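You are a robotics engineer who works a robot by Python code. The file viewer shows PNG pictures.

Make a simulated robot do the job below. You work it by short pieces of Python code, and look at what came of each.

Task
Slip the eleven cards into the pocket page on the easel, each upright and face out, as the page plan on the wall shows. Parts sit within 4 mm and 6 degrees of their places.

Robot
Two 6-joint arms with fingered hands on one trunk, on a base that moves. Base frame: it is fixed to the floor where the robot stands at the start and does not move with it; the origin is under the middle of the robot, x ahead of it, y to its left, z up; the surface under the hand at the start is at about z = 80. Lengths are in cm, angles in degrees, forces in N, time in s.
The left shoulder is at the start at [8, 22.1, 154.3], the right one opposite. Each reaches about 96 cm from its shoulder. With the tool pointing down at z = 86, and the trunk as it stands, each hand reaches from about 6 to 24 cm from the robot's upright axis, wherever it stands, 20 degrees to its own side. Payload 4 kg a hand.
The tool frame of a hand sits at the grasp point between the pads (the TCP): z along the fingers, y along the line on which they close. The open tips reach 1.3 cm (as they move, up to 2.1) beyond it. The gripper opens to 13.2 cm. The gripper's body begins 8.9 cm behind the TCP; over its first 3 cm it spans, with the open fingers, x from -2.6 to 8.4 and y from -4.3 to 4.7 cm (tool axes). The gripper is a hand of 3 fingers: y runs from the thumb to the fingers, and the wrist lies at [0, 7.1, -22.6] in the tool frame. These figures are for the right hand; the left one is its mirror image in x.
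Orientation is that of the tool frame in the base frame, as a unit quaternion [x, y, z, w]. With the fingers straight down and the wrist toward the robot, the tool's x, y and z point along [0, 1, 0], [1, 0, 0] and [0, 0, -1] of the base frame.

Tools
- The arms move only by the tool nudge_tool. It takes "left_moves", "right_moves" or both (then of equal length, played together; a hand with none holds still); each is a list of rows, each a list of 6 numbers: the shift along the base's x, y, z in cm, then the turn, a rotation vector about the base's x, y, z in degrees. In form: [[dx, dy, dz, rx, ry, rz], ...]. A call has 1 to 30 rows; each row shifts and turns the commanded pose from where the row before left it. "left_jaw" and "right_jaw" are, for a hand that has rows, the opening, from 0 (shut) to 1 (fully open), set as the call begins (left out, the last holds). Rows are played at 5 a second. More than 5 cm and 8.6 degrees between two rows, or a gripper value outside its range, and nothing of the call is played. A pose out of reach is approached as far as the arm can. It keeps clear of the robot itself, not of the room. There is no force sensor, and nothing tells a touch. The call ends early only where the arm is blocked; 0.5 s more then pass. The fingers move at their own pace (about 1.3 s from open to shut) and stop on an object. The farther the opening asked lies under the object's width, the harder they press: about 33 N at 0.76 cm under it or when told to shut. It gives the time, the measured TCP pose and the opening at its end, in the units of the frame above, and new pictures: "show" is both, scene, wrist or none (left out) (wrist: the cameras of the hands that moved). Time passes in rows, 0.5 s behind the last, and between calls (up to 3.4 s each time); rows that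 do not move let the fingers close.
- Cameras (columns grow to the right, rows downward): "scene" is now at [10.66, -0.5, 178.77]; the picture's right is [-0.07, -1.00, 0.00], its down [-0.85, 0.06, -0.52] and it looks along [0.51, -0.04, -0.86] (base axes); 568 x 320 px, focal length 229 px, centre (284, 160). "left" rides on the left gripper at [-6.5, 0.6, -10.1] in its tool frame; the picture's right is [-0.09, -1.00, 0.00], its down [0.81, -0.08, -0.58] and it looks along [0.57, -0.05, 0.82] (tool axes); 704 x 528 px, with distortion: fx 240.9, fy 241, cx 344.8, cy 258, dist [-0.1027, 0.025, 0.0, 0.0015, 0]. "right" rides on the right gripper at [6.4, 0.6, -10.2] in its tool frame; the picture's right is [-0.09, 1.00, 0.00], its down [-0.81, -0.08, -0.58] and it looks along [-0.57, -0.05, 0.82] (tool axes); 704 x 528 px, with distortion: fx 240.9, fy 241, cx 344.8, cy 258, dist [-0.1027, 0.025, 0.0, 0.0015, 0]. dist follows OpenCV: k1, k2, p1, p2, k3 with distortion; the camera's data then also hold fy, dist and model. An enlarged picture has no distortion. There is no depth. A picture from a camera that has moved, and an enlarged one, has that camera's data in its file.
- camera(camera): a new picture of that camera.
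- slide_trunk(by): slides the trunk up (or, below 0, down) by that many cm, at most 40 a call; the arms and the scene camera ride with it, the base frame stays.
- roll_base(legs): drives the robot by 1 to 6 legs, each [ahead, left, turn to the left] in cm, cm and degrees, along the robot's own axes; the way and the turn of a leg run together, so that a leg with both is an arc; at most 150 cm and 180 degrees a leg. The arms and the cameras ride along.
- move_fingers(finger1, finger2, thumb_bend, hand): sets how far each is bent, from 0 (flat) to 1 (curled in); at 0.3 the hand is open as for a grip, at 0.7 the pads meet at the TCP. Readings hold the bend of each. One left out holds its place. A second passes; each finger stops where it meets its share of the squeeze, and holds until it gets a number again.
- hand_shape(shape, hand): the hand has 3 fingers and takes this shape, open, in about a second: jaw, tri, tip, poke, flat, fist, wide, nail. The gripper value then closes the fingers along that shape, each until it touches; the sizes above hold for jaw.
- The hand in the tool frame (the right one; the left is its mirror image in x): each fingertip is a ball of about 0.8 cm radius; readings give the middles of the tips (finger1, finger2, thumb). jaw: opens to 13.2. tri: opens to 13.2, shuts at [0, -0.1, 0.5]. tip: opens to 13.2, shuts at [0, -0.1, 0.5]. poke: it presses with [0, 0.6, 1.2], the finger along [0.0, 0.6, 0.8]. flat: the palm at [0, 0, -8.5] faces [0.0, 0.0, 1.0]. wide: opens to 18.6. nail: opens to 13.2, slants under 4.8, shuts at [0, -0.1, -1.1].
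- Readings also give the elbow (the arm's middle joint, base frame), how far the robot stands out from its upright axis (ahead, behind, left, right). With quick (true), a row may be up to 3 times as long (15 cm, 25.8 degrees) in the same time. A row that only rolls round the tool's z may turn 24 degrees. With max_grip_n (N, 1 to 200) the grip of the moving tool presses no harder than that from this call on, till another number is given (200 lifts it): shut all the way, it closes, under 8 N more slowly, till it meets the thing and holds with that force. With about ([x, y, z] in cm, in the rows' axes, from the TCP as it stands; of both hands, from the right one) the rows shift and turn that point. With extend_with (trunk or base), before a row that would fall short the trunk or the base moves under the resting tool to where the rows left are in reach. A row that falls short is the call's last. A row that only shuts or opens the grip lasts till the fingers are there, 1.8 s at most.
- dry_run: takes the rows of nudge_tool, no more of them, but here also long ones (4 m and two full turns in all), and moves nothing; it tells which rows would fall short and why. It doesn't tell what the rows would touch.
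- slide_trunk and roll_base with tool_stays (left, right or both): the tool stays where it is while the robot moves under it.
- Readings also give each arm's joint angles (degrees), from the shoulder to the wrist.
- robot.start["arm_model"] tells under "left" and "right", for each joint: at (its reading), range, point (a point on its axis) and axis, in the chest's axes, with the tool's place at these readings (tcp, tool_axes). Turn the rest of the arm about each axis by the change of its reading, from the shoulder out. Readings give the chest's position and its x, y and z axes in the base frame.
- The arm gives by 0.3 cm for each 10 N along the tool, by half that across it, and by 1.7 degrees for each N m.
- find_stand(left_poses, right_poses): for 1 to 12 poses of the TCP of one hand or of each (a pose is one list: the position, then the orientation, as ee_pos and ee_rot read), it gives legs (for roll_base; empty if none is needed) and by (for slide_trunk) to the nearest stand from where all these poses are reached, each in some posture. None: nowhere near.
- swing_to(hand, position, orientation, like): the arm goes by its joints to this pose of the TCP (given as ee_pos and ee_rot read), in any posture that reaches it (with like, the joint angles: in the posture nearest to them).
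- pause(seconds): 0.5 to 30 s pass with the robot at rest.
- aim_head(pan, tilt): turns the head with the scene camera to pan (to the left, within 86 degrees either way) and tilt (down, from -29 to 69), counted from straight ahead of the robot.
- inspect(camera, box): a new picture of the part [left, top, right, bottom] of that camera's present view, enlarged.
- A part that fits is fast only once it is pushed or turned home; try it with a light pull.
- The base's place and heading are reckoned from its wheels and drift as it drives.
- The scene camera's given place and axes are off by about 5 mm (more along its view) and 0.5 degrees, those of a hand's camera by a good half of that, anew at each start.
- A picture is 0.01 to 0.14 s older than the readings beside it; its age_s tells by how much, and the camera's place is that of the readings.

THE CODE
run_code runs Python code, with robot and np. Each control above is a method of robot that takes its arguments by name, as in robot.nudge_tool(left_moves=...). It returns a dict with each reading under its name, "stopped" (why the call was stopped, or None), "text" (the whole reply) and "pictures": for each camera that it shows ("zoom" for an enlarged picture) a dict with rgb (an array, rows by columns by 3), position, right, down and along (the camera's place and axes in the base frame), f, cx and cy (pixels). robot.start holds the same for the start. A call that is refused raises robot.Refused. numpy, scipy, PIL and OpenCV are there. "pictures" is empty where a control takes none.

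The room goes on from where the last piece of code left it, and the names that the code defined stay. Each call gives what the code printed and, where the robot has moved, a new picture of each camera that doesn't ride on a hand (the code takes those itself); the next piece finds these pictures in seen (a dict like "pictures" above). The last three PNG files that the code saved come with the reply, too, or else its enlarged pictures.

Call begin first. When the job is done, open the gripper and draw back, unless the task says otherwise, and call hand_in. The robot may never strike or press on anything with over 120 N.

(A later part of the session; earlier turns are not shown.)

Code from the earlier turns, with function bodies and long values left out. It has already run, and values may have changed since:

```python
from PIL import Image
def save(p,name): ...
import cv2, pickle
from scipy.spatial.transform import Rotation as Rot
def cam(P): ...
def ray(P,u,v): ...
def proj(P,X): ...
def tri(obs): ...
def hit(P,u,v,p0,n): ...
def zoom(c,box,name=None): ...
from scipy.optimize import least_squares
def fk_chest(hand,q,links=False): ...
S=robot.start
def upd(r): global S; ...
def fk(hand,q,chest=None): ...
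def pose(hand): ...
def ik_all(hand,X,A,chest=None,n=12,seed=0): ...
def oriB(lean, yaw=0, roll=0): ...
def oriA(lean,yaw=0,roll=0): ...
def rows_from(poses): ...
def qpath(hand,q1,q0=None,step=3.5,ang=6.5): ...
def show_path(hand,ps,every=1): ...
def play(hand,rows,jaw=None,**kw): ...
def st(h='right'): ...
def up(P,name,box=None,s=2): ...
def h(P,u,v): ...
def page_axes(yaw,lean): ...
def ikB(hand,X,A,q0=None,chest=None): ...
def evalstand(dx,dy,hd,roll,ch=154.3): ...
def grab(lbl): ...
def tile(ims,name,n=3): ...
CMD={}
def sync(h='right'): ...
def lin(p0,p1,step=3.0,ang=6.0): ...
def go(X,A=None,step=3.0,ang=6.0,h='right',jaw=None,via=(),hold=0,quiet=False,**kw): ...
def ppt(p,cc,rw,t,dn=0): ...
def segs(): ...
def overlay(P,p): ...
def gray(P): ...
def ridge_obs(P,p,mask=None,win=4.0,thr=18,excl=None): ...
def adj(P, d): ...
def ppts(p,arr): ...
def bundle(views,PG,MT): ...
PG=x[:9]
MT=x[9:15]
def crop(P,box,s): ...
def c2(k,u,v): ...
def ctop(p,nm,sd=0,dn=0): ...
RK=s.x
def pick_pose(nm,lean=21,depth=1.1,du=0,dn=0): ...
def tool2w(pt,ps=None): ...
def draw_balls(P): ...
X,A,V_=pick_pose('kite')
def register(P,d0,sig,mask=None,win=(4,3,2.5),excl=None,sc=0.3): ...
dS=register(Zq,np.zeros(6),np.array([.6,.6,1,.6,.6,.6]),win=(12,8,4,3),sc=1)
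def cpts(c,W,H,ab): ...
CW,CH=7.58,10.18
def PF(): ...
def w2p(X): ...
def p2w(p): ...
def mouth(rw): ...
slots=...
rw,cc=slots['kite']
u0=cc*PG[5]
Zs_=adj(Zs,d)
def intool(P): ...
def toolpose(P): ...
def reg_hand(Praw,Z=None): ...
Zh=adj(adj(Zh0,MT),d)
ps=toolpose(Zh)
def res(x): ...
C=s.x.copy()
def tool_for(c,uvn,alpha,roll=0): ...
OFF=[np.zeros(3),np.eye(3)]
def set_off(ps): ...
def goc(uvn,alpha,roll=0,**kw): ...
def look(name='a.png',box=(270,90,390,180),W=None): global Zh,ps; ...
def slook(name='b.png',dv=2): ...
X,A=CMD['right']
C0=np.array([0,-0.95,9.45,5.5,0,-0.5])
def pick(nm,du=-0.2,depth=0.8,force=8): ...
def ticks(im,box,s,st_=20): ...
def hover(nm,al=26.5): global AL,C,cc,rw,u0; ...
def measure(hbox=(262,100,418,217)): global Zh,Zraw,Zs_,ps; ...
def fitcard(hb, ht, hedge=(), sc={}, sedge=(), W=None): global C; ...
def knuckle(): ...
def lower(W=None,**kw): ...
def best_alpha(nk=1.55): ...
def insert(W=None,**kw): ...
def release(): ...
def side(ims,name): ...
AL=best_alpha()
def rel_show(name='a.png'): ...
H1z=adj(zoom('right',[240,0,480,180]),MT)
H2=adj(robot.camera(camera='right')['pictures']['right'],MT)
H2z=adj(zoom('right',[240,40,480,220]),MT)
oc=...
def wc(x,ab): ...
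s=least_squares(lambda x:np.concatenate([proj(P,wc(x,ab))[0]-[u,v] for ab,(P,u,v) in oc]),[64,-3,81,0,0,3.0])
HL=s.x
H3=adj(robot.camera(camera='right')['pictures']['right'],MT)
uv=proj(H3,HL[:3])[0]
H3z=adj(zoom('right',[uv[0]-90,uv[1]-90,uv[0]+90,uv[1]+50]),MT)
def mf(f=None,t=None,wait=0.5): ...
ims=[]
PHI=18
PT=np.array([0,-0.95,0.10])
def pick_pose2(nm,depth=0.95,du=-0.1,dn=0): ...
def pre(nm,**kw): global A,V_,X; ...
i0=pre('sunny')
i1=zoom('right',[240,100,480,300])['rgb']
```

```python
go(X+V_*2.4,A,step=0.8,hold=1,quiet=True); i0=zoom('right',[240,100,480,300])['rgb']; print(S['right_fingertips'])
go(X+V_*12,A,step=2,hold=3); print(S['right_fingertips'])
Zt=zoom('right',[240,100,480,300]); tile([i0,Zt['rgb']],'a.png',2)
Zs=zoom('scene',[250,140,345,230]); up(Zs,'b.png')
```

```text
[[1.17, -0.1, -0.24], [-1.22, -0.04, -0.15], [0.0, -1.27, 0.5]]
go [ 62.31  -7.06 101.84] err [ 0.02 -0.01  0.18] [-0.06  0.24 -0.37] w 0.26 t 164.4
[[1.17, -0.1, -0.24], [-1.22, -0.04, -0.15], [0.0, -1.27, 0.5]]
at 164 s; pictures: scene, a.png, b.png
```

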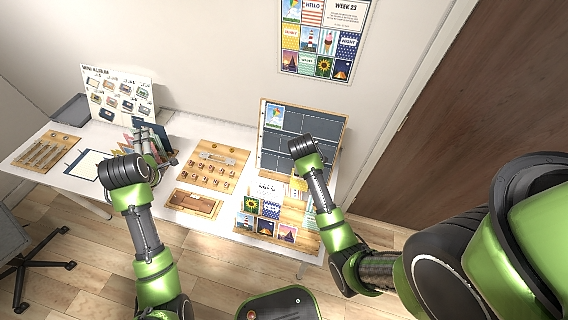

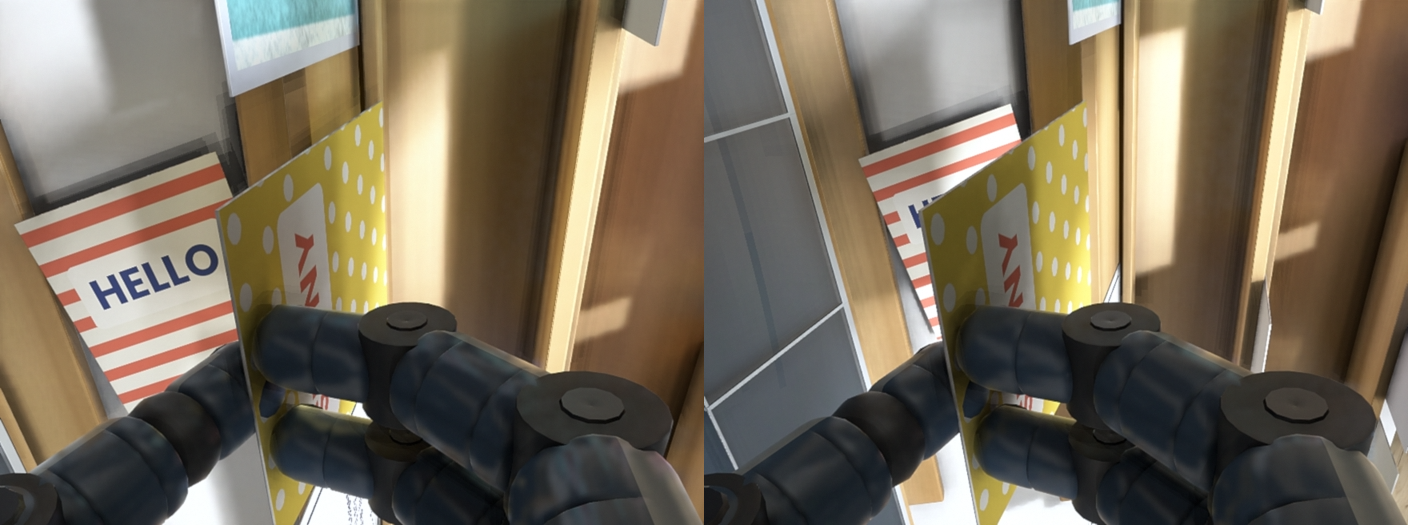

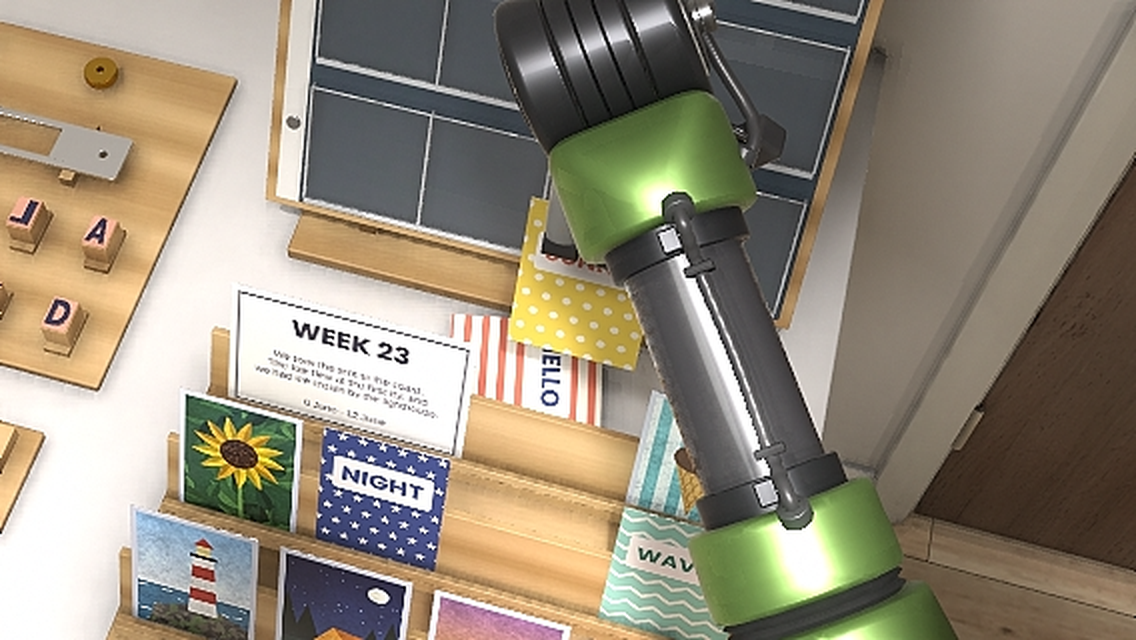

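```python
def fitcard(hb,ht,hedge=(),sc={},sedge=(),W=None,hs=2,hfar={}):
    global C
    W=W or CW; pts=[]; hh=(lambda u,v:h(Zh,u,v)) if hs==2 else (lambda u,v:(Zh,u,v))
    if hb: pts.append(((1,0),hh(*hb),1))
    if ht: pts.append(((1,1),hh(*ht),1))
    key={'TL':(-1,1),'TR':(1,1),'BR':(1,0),'BL':(-1,0)}
    pts+=[(key[k],h(Zs_,*v),1) for k,v in sc.items()]+[(key[k],hh(*v),1) for k,v in hfar.items()]
    E={'T':[(-1,1),(1,1)],'B':[(-1,0),(1,0)],'L':[(-1,0),(-1,1)],'R':[(1,0),(1,1)]}
    eds=[(E[k],hh(u,v)) for k,u,v in hedge]+[(E[k],h(Zs_,u,v)) for k,u,v in sedge]
    def res(x):
        out=[(proj(P,tool2w(cpts(x,W,CH,ab),ps))[0]-[u,v])*w for ab,(P,u,v),w in pts]
        for ab,(P,u,v) in eds:
            a,b=proj(P,tool2w(cpts(x,W,CH,ab),ps)); t=(b-a)/np.linalg.norm(b-a); out.append([t[0]*(v-a[1])-t[1]*(u-a[0])])
        out.append((x-C0)/[.5,1,.5,5,1.5,3])
        return np.concatenate(out)
    s=least_squares(res,C0); C=s.x.copy(); print('C',C,'res',s.fun.round(1))
    print('card L,R',(w2p(tool2w(cpts(C,W,CH,[(-1,0),(1,0)]),ps))-[u0,mouth(rw),0]).ravel())
C0=np.array([0,2.9,8.5,-23,0,0.])
Zh=adj(Zt,MT); ps=toolpose(Zh); d=register(Zs,dS,np.array([.15,.15,.3,.2,.2,.2]),win=(6,4,3),sc=1); Zs_=adj(Zs,d)
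fitcard((380,102),(217,208),[('T',273,520),('B',387,300)],{'TL':(530,198),'BL':(508,338),'BR':(632,369)},hs=1)
Pt=adj(zoom('right',[130,220,370,460],'a.png'),MT)
Rc=Rot.from_rotvec(np.radians(C[3:])).as_matrix(); print([((np.array(t)-C[:3])@Rc).round(2) for t in S['right_fingertips']])
```

```text
C [ -0.085   2.521   8.858 -19.659  -0.493  -0.179] res [ 0.7 -0.1 -0.4  0.1  0.8 -0.8 -0.9 -0.2  0.2  0.8 -0.8  1.  -0.2 -0.4  0.7  0.7 -0.3 -0.1]
card L,R [  4.664 -27.781  12.752  12.244 -27.829  12.748]
[array([ 1.18,  0.6 , -9.46]), array([-1.21,  0.61, -9.33]), array([ 0.02, -0.76, -9.15])]
at 164 s; pictures: a.png
```

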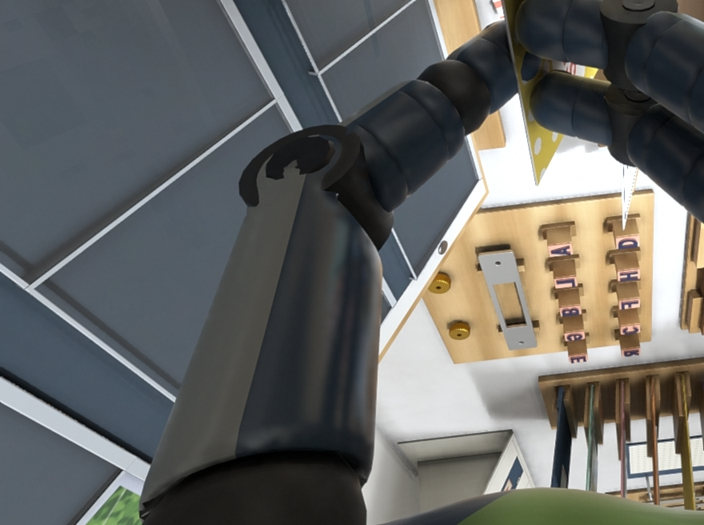

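```python
C0=np.array([-0.08,2.52,8.86,-19.7,-0.3,0.])
def hover(nm,al=17,c=None):
    global C,rw,cc,u0,AL
    C=(C0 if c is None else c).copy(); rw,cc=slots[nm]; u0=cc*PG[5]; AL=al; OFF[0]=np.zeros(3); OFF[1]=np.eye(3)
    Xa,Aa=tool_for(C,[u0,mouth(rw)+2.5,5],AL); go(Xa,Aa,quiet=True)
    goc([u0,mouth(rw)+0.9,1.4],AL,step=1.2,hold=2)
    measure((285,100,445,220))
def thumb_clear(ps_=None):
    ps_=ps_ or ps; t=np.array(S['right_fingertips'][2]); k=np.array([0,-4.0+(t[1]+.78)*.42,-4.2]); out=[]
    for f in np.linspace(0,1,8):
        p=w2p(tool2w(t+(k-t)*f,ps_)); vv=(p[1]+.4)%PG[6]-.4; sf=(0.34*max(vv,0)/PG[7] if vv<PG[7]+.6 else -.12) if p[1]<mouth(2)+.6 else -.2
        out.append(p[2]-sf-(.8+.15*f))
    return np.round(out,2)
hover('sunny',c=C)
```

```text
go [ 78.16   8.87 114.36] err [-0.03  0.02  0.34] [ 0.15  0.2  -0.02] w 0.26 t 168.6
reg [-0.126 -0.004 -0.005 -0.033  0.091  0.097] (75, np.float64(0.07), np.float64(1.0)) (45, np.float64(0.1), np.float64(0.89))
scene [-0.013  0.     0.004  0.009 -0.012 -0.015] (66, np.float64(0.07), np.float64(0.92))
pred hand [758. 320. 218. 670.] scene [446. 125. 665. 172. 652. 406. 449. 360.]
at 169 s; pictures: scene, a.png, b.png
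```

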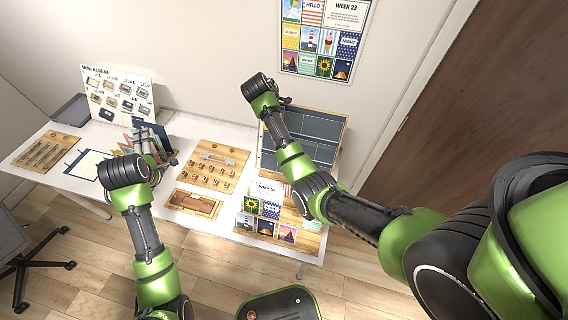

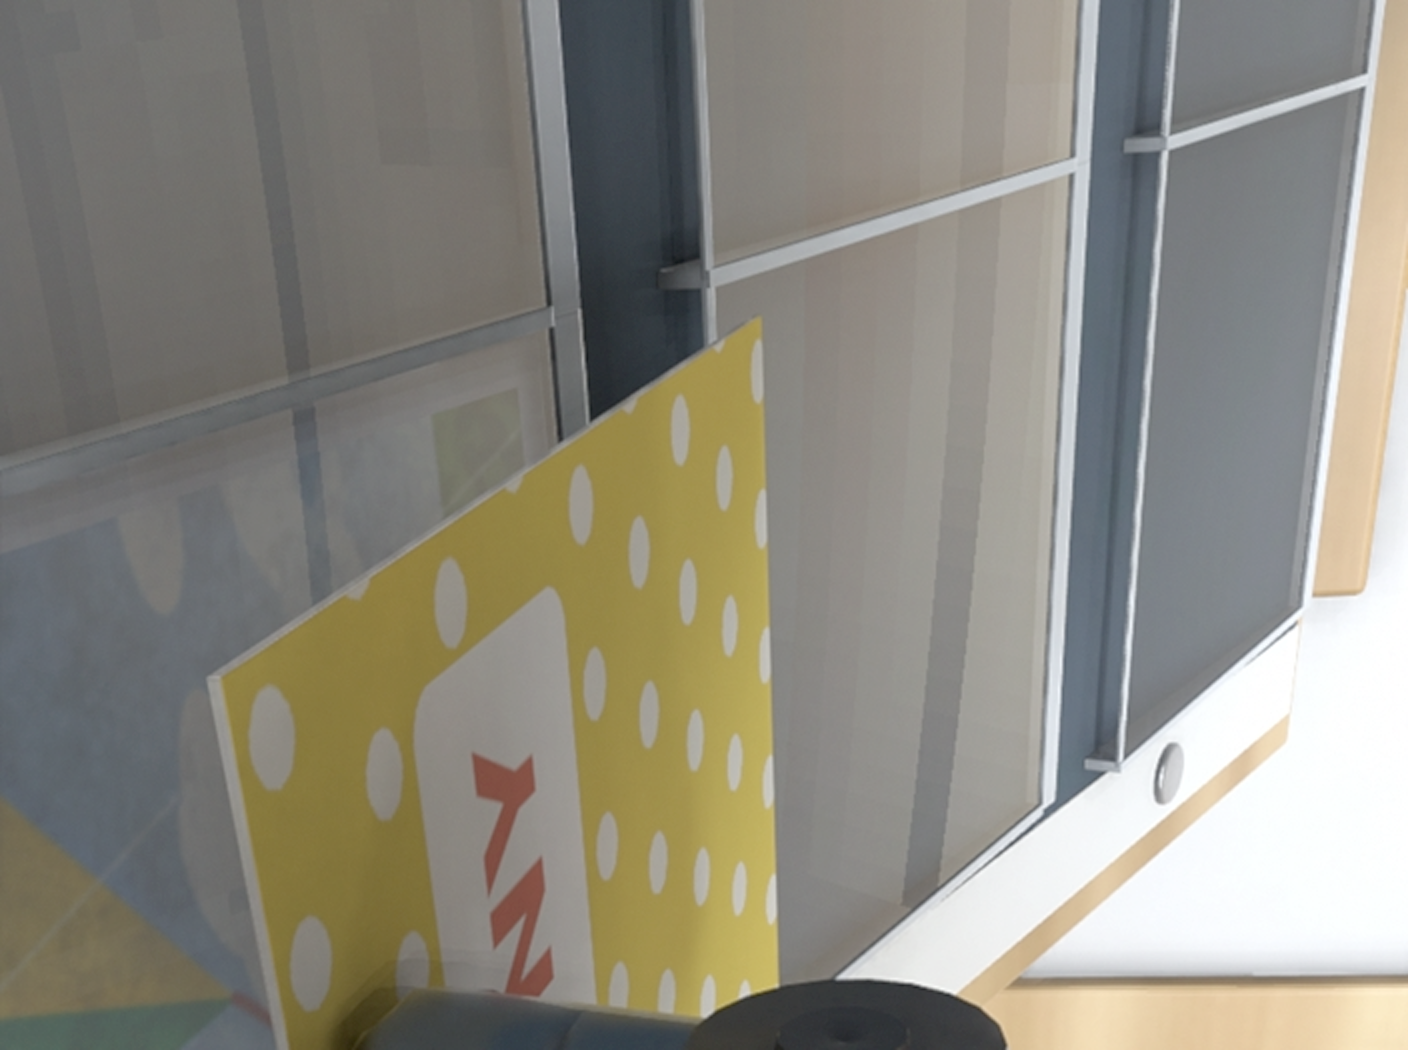

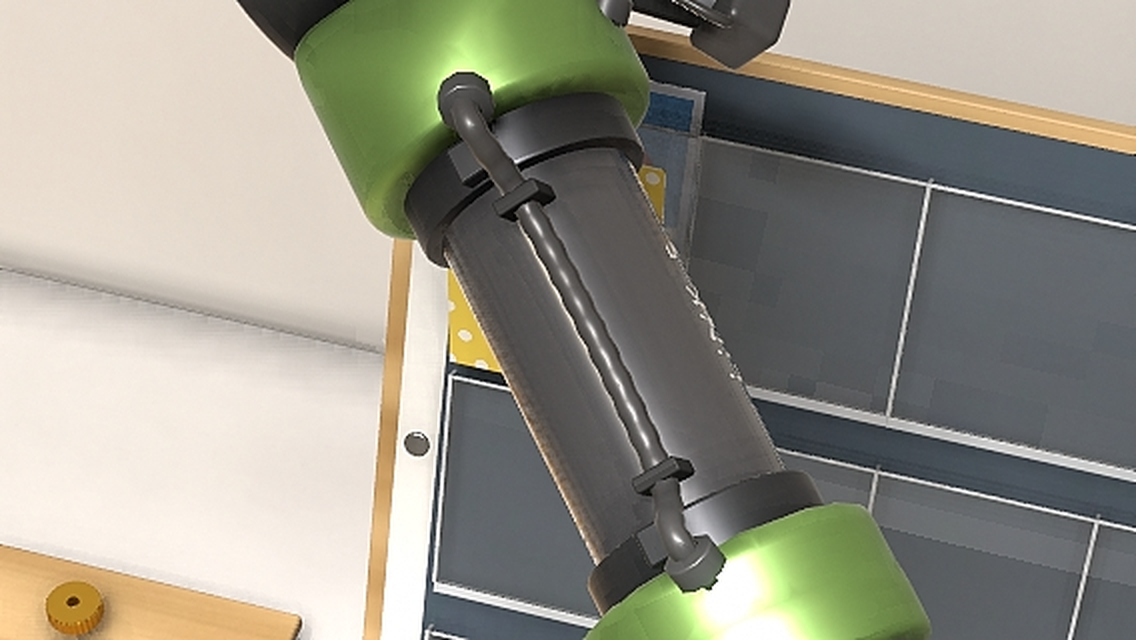

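```python
fitcard((760,318),(216,680),[('T',280,1040),('B',776,975)],{'TR':(665,170),'BL':(450,361)})
LB=(320,95,440,185)
def lower(W=None):
    set_off(ps)
    goc([u0,mouth(rw)+0.7,0.4],AL,step=.5,quiet=True); goc([u0,mouth(rw)+0.25,0.08],AL,step=.4,hold=2)
    im=look(None,W=W,box=LB); print('thumb clear',thumb_clear()); z=slook(None)['rgb']
    side([im,cv2.resize(z,None,fx=2,fy=2)[:,200:900]],'a.png')
AL=16.5; lower()
```

```text
C [ -0.062   2.523   8.836 -19.831  -0.125   0.067] res [ 0.2  0.  -0.5  0.  -0.4  0.2  0.  -0.3 -0.5  0.2  0.   0.  -0.  -0.   0.1  0. ]
card L,R [-3.725  1.134  1.51   3.855  1.15   1.556]
go [ 79.13   8.8  112.88] err [-0.03 -0.05  0.28] [-0.04 -0.15 -0.28] w 0.26 t 171.1
reg [-0.081 -0.039  0.077 -0.036  0.027  0.04 ] (67, np.float64(0.07), np.float64(1.0)) (31, np.float64(0.13), np.float64(0.97))
card L,R [-3.741  0.3    0.08   3.839  0.31   0.119]
thumb clear [0.94 0.96 0.97 1.55 1.59 1.63 1.68 1.72]
at 171 s; pictures: scene, a.png
```

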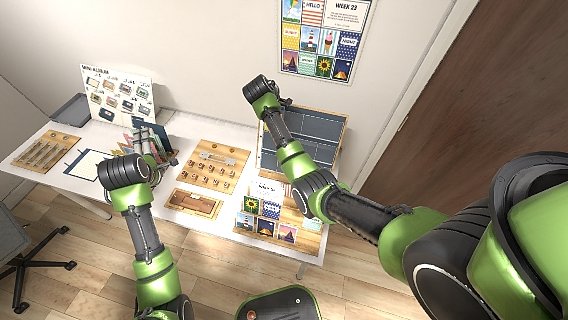

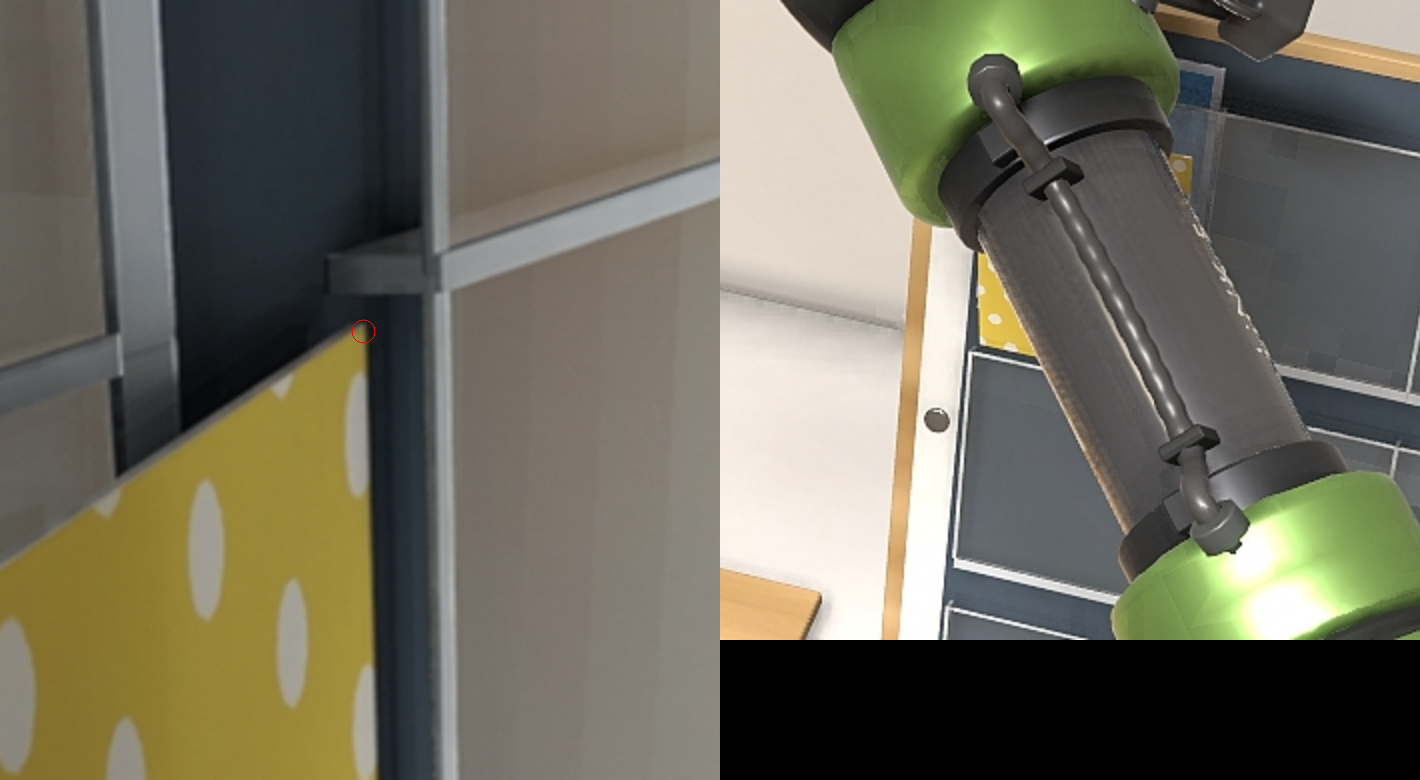

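```python
def insert(W=None,nb=-0.11):
    set_off(ps); dep=(0.25-nb)/np.tan(np.radians(AL))
    goc([u0,mouth(rw)-0.25,-0.02],AL,step=.25,quiet=True); goc([u0,mouth(rw)-dep,nb],AL,step=.25,hold=2)
    im=look(None,W=W,box=LB); print('thumb clear',thumb_clear(),S['right_fingertips'])
    return im
im=insert(); w0=zoom('right',[240,100,480,300])['rgb']
upd(robot.nudge_tool(right_moves=[[0]*6]*4,max_grip_n=2.5)); print(S['right_fingertips'],S['right_bend'])
w1=zoom('right',[240,100,480,300])['rgb']
Image.fromarray(im).save('a.png'); tile([w0,w1],'b.png',2)
```

```text
go [ 78.67   8.92 111.41] err [-0.08  0.04  0.28] [ 0.11 -0.17  0.01] w 0.26 t 173.3
reg [-0.116 -0.194 -0.063  0.062  0.066 -0.012] (66, np.float64(0.09), np.float64(0.92)) (33, np.float64(0.21), np.float64(0.85))
card L,R [-3.875 -1.157 -0.113  3.704 -1.17  -0.159]
thumb clear [0.73 0.74 0.75 0.76 0.77 1.35 1.39 1.43] [[1.17, -0.1, -0.24], [-1.21, -0.16, -0.16], [0.0, -1.27, 0.5]]
[[1.22, -0.01, -0.09], [-1.21, -0.05, -0.08], [0.0, -1.27, 0.5]] [0.75, 0.75, 0.69]
at 174 s; pictures: scene, a.png, b.png
```

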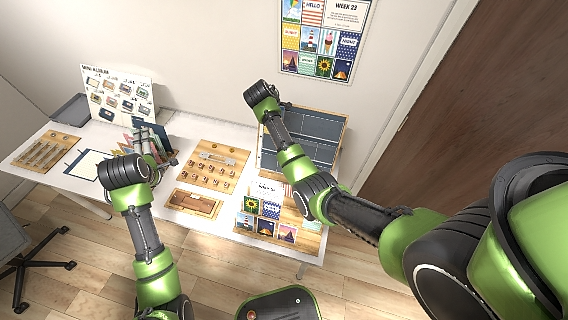

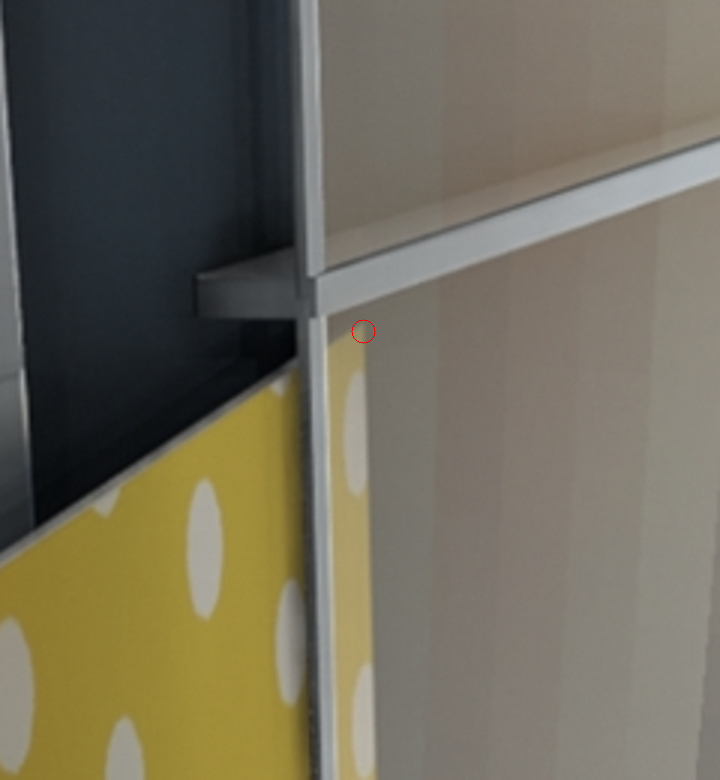

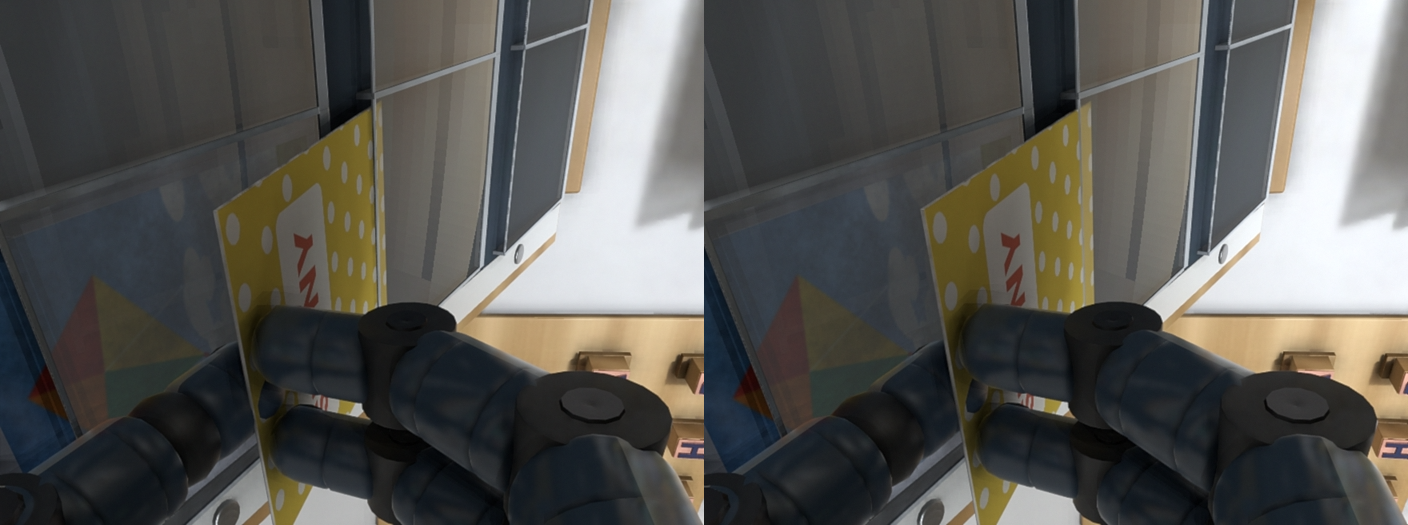

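```python
mf(None,0.655); w0=zoom('right',[240,100,480,300])['rgb']; print(thumb_clear())
tile([w0],'a.png',1)
```

```text
None 0.655 [[1.22, -0.01, -0.09], [-1.21, -0.05, -0.08], [-0.06, -1.87, 0.65]] [0.75, 0.75, 0.66] 0.76
[0.15 0.21 0.27 0.34 0.4  1.04 1.13 1.23]
at 176 s; pictures: scene, a.png
```

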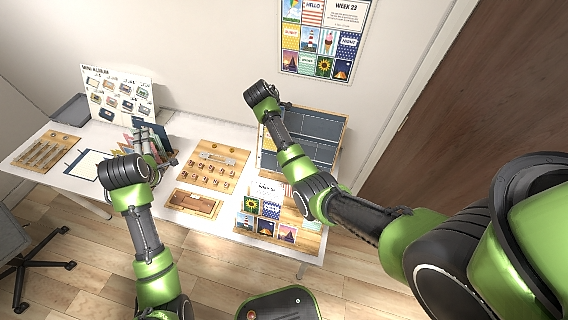

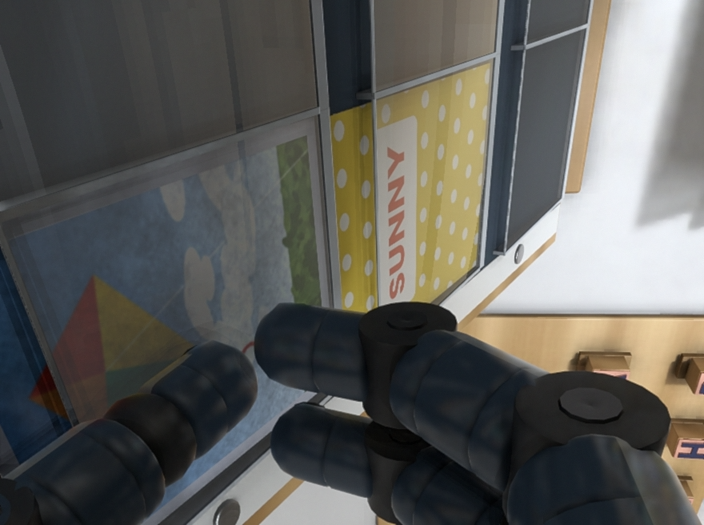

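```python
PHI=20; PT=np.array([0,-0.8,0.15])
def away():
    Xc,Ac=CMD['right']; N=PF()[1][:,2]; go(Xc+N*4+[0,0,1.],Ac,step=1.5,quiet=True)
def pick2(nm,**kw):
    upd(robot.nudge_tool(right_moves=[[0]*6],max_grip_n=8))
    i0=pre(nm,**kw); mf(0.765,0.72); i1=zoom('right',[240,100,480,300])['rgb']
    go(X+V_*2.4,A,step=0.8,quiet=True); go(X+V_*12,A,step=2,hold=1,quiet=True); print(S['right_fingertips'])
    tile([i0,i1],'c.png',2)
def measure(hbox=(255,95,475,260)):
    global Zh,ps,Zs_
    Pw=robot.camera(camera='right')['pictures']['right']; Z=zoom('right',[285,100,445,220])
    d=reg_hand(Pw,Z); Zh=adj(adj(Z,MT),d); ps=toolpose(Zh)
    im=cv2.resize(Z['rgb'],None,fx=2,fy=2,interpolation=cv2.INTER_CUBIC)
    im=(255*(im/255.)**0.7).astype(np.uint8); Image.fromarray(im).save('a.png')
    Zs=slook(None,dv=3); d2=register(Zs,dS,np.array([.15,.15,.3,.2,.2,.2]),win=(6,4,3),sc=1); print('scene',d2-dS,register.info); Zs_=adj(Zs,d2)
    global Zf
    Zf=adj(adj(zoom('right',[270,240,390,330]),MT),d)
    side([cv2.resize(Zs['rgb'],None,fx=2,fy=2,interpolation=cv2.INTER_CUBIC)[:,:900],(255*(Zf['rgb']/255.)**0.7).astype(np.uint8)],'b.png')
    print('pred hand',(proj(Zh,tool2w(cpts(C,CW,CH,[(1,0),(1,1)]),ps))*2+.5).round().ravel(),'far',(proj(Zf,tool2w(cpts(C,CW,CH,[(-1,1)]),ps))+[900,0]).round().ravel(),'scene',(proj(Zs_,tool2w(cpts(C,CW,CH,[(-1,1),(1,1),(1,0),(-1,0)]),ps))*2+.5).round().ravel())
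away(); pick2('ice'); hover('ice',17.5)
```

```text
0.705 0.595 [[1.29, 0.82, 0.54], [-1.17, 0.68, 0.54], [-0.03, -2.73, 0.45]] [0.7, 0.7, 0.59] 2.17
go [ 57.62 -15.8   90.84] err [-0.15 -0.15  0.34] [ 0.06  0.21 -0.21] w 2.24 t 184.9
0.765 0.72 [[1.17, -0.3, -0.35], [-1.17, -0.25, -0.17], [-0.01, -1.5, 0.61]] [0.76, 0.76, 0.68] 0.35
[[1.17, -0.3, -0.35], [-1.21, -0.34, -0.29], [-0.01, -1.5, 0.61]]
go [ 77.46  -7.23 114.31] err [-0.08 -0.04  0.28] [ 0.12 -0.07 -0.11] w 0.35 t 193.4
reg [-0.079 -0.12  -0.054  0.029  0.03  -0.043] (84, np.float64(0.06), np.float64(1.0)) (62, np.float64(0.21), np.float64(0.97))
scene [-0.02   0.035  0.011  0.032 -0.003  0.021] (108, np.float64(0.11), np.float64(0.98))
pred hand [759. 320. 219. 676.] far [1263.  409.] scene [477. 131. 708. 180. 656. 410. 444. 362.]
at 193 s; pictures: scene, c.png, a.png, b.png
```

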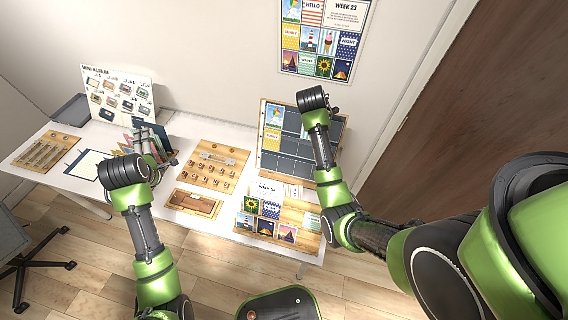

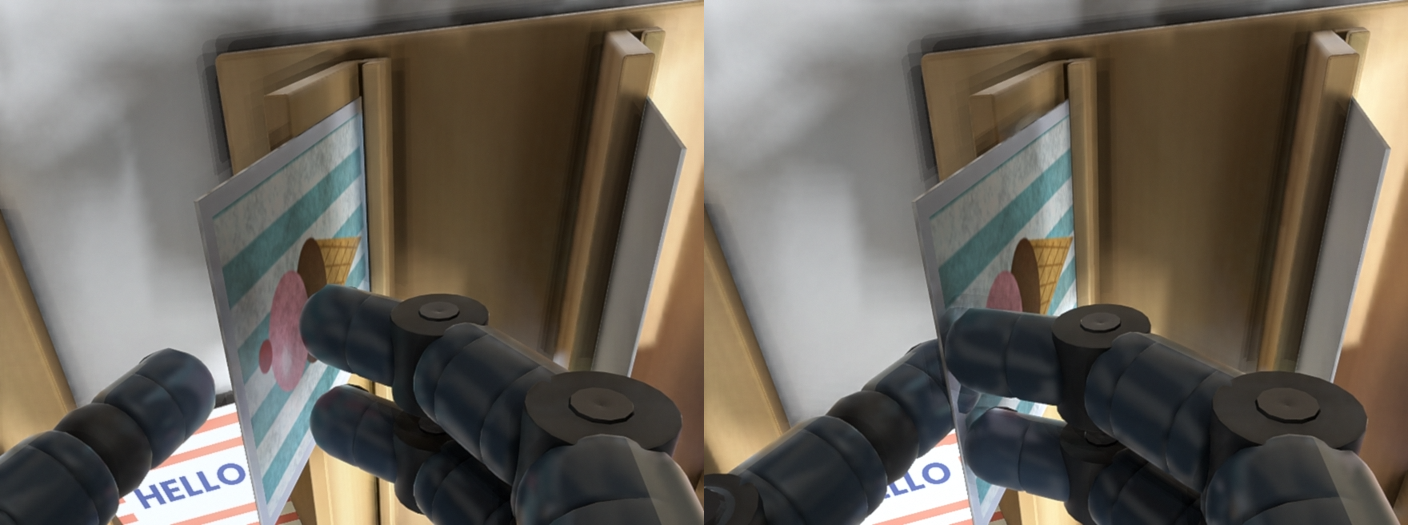

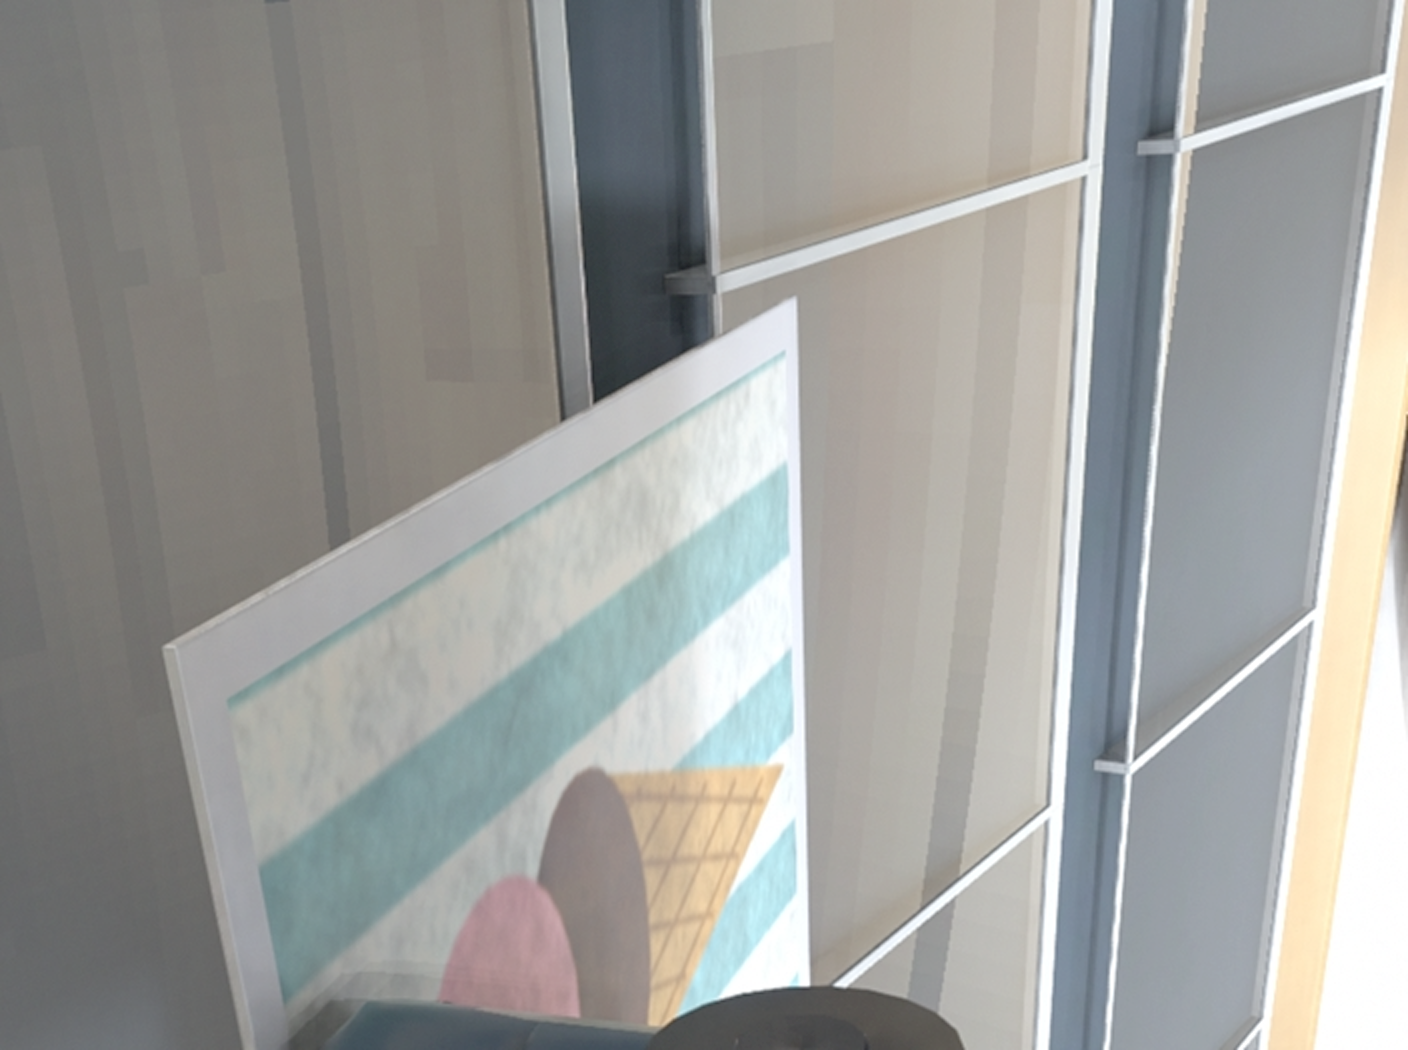

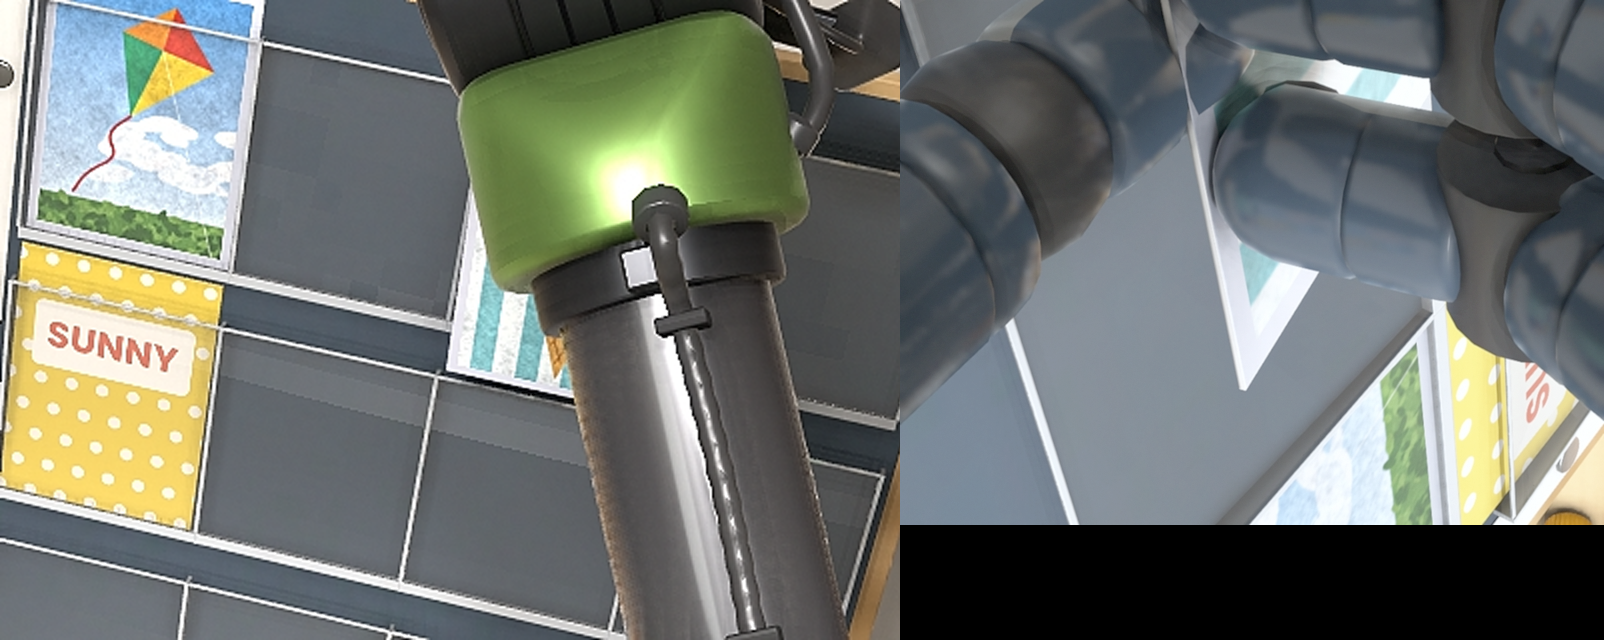

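```python
def fit2(hb,ht,hedge=(),far=None,sc={},W=None):
    global C
    W=W or CW; key={'TL':(-1,1),'TR':(1,1),'BR':(1,0),'BL':(-1,0)}
    pts=[((1,0),h(Zh,*hb),1),((1,1),h(Zh,*ht),1)]+[(key[k],h(Zs_,*v),.7) for k,v in sc.items()]
    if far: pts.append(((-1,1),(Zf,far[0]-900,far[1]),.7))
    E={'T':[(-1,1),(1,1)],'B':[(-1,0),(1,0)]}; eds=[(E[k],h(Zh,u,v)) for k,u,v in hedge]
    def res(x):
        out=[(proj(P,tool2w(cpts(x,W,CH,ab),ps))[0]-[u,v])*w for ab,(P,u,v),w in pts]
        for ab,(P,u,v) in eds:
            a,b=proj(P,tool2w(cpts(x,W,CH,ab),ps)); t=(b-a)/np.linalg.norm(b-a); out.append([t[0]*(v-a[1])-t[1]*(u-a[0])])
        out.append((x-C0)/[.5,1,.5,5,1.5,3])
        return np.concatenate(out)
    s=least_squares(res,C0); C=s.x.copy(); print('C',C,'res',s.fun[:-6].round(1))
    assert np.abs(s.fun[:-6]).max()<3
    print('card L,R',rel(W).ravel())
def rel(W=None): return w2p(tool2w(cpts(C,W or CW,CH,[(-1,0),(1,0)]),ps))-[u0,mouth(rw),0]
def put(W=None):
    set_off(ps); goc([u0,mouth(rw)+0.7,0.4],AL,step=.5,quiet=True)
    for k in range(3):
        goc([u0,mouth(rw)+0.3,0.08],AL,step=.4,hold=2,quiet=True); im0=look(None,W=W,box=LB); e=rel(W)
        if abs(e[:,0].mean())<.07 and np.abs(e[:,2]-.06).max()<.1: break
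        set_off(ps)
    else: raise RuntimeError('not aligned')
    im1=insert(W); side([im0,im1],'a.png')
    upd(robot.nudge_tool(right_moves=[[0]*6]*4,max_grip_n=2.5)); print(S['right_fingertips'],S['right_bend'])
    save(zoom('right',[240,100,480,300]),'b.png')
fit2((795,297),(170,648),[('T',246,1040),('B',807,980)],(1243,389),{'BL':(446,371)})
put()
```

```text
C [  0.072   2.837   8.822 -22.955  -0.081  -0.256] res [-0.3 -0.  -0.4  0.1  0.1 -0.1 -0.5  0.1 -0.8 -0.3]
card L,R [-3.524  0.995  1.82   4.056  1.02   1.799]
reg [ 0.096 -0.058 -0.01  -0.007  0.084 -0.021] (80, np.float64(0.1), np.float64(1.0)) (31, np.float64(0.1), np.float64(1.0))
card L,R [-3.773  0.337  0.069  3.806  0.309  0.1  ]
go [ 77.78  -6.92 111.51] err [-0.04 -0.    0.23] [ 0.33  0.48 -0.16] w 0.35 t 197.6
reg [-0.081 -0.057 -0.036 -0.047 -0.018 -0.026] (83, np.float64(0.07), np.float64(0.89)) (26, np.float64(0.08), np.float64(0.88))
card L,R [-3.909 -1.242  0.081  3.671 -1.236  0.051]
thumb clear [1.03 1.12 1.2  1.29 1.37 2.03 2.15 2.27] [[1.17, -0.3, -0.35], [-1.21, -0.34, -0.29], [-0.01, -1.5, 0.61]]
[[1.16, -0.18, -0.19], [-1.2, -0.15, -0.2], [-0.01, -1.5, 0.61]] [0.76, 0.76, 0.69]
at 199 s; pictures: scene, a.png, b.png
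```

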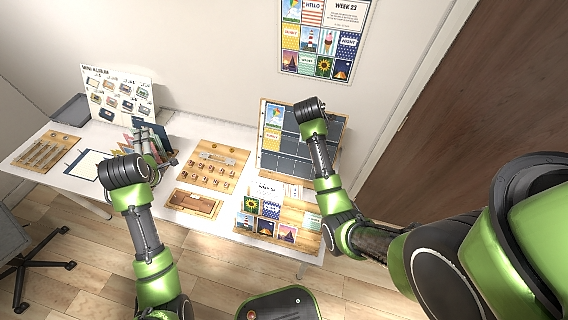

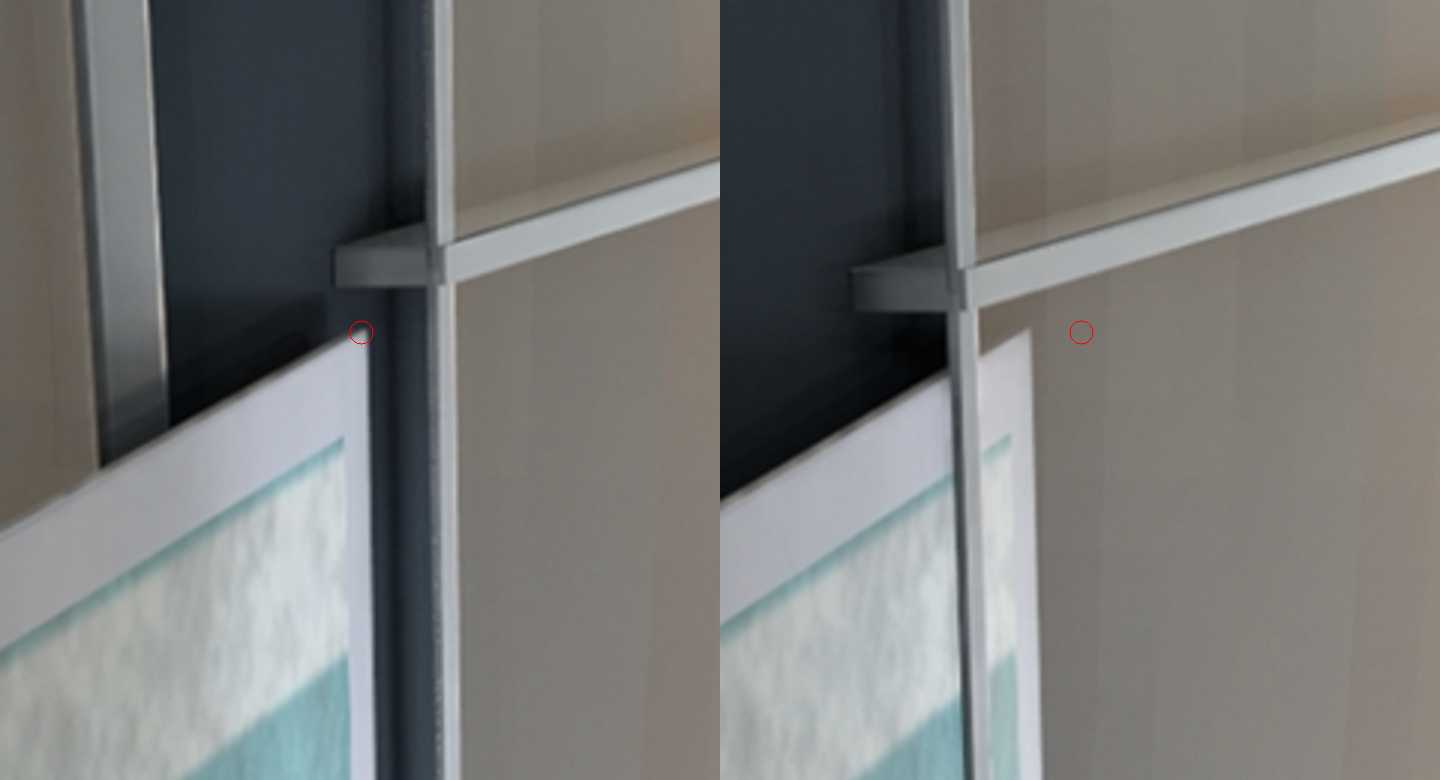

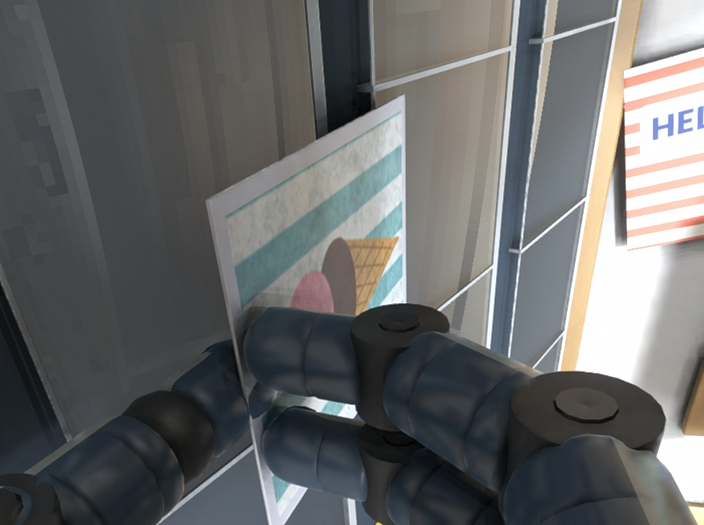

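```python
goc([u0,mouth(rw)-1.0,0.9],AL,step=.3,quiet=True); goc([u0,mouth(rw)+0.9,1.4],AL,step=.6,hold=2); print(S['right_fingertips'])
measure()
```

```text
go [ 77.24  -6.85 114.08] err [-0.07  0.05  0.31] [ 0.26  0.56 -0.17] w 0.41 t 201.1
[[1.16, -0.18, -0.19], [-1.2, -0.15, -0.2], [-0.01, -1.5, 0.61]]
reg [-0.152 -0.133 -0.062  0.086  0.005 -0.02 ] (58, np.float64(0.04), np.float64(0.98)) (45, np.float64(0.13), np.float64(1.0))
scene [-0.016  0.035  0.002  0.031 -0.001  0.027] (107, np.float64(0.1), np.float64(0.98))
pred hand [794. 297. 169. 648.] far [1242.  389.] scene [468. 137. 699. 185. 648. 415. 437. 368.]
at 201 s; pictures: scene, a.png, b.png
```

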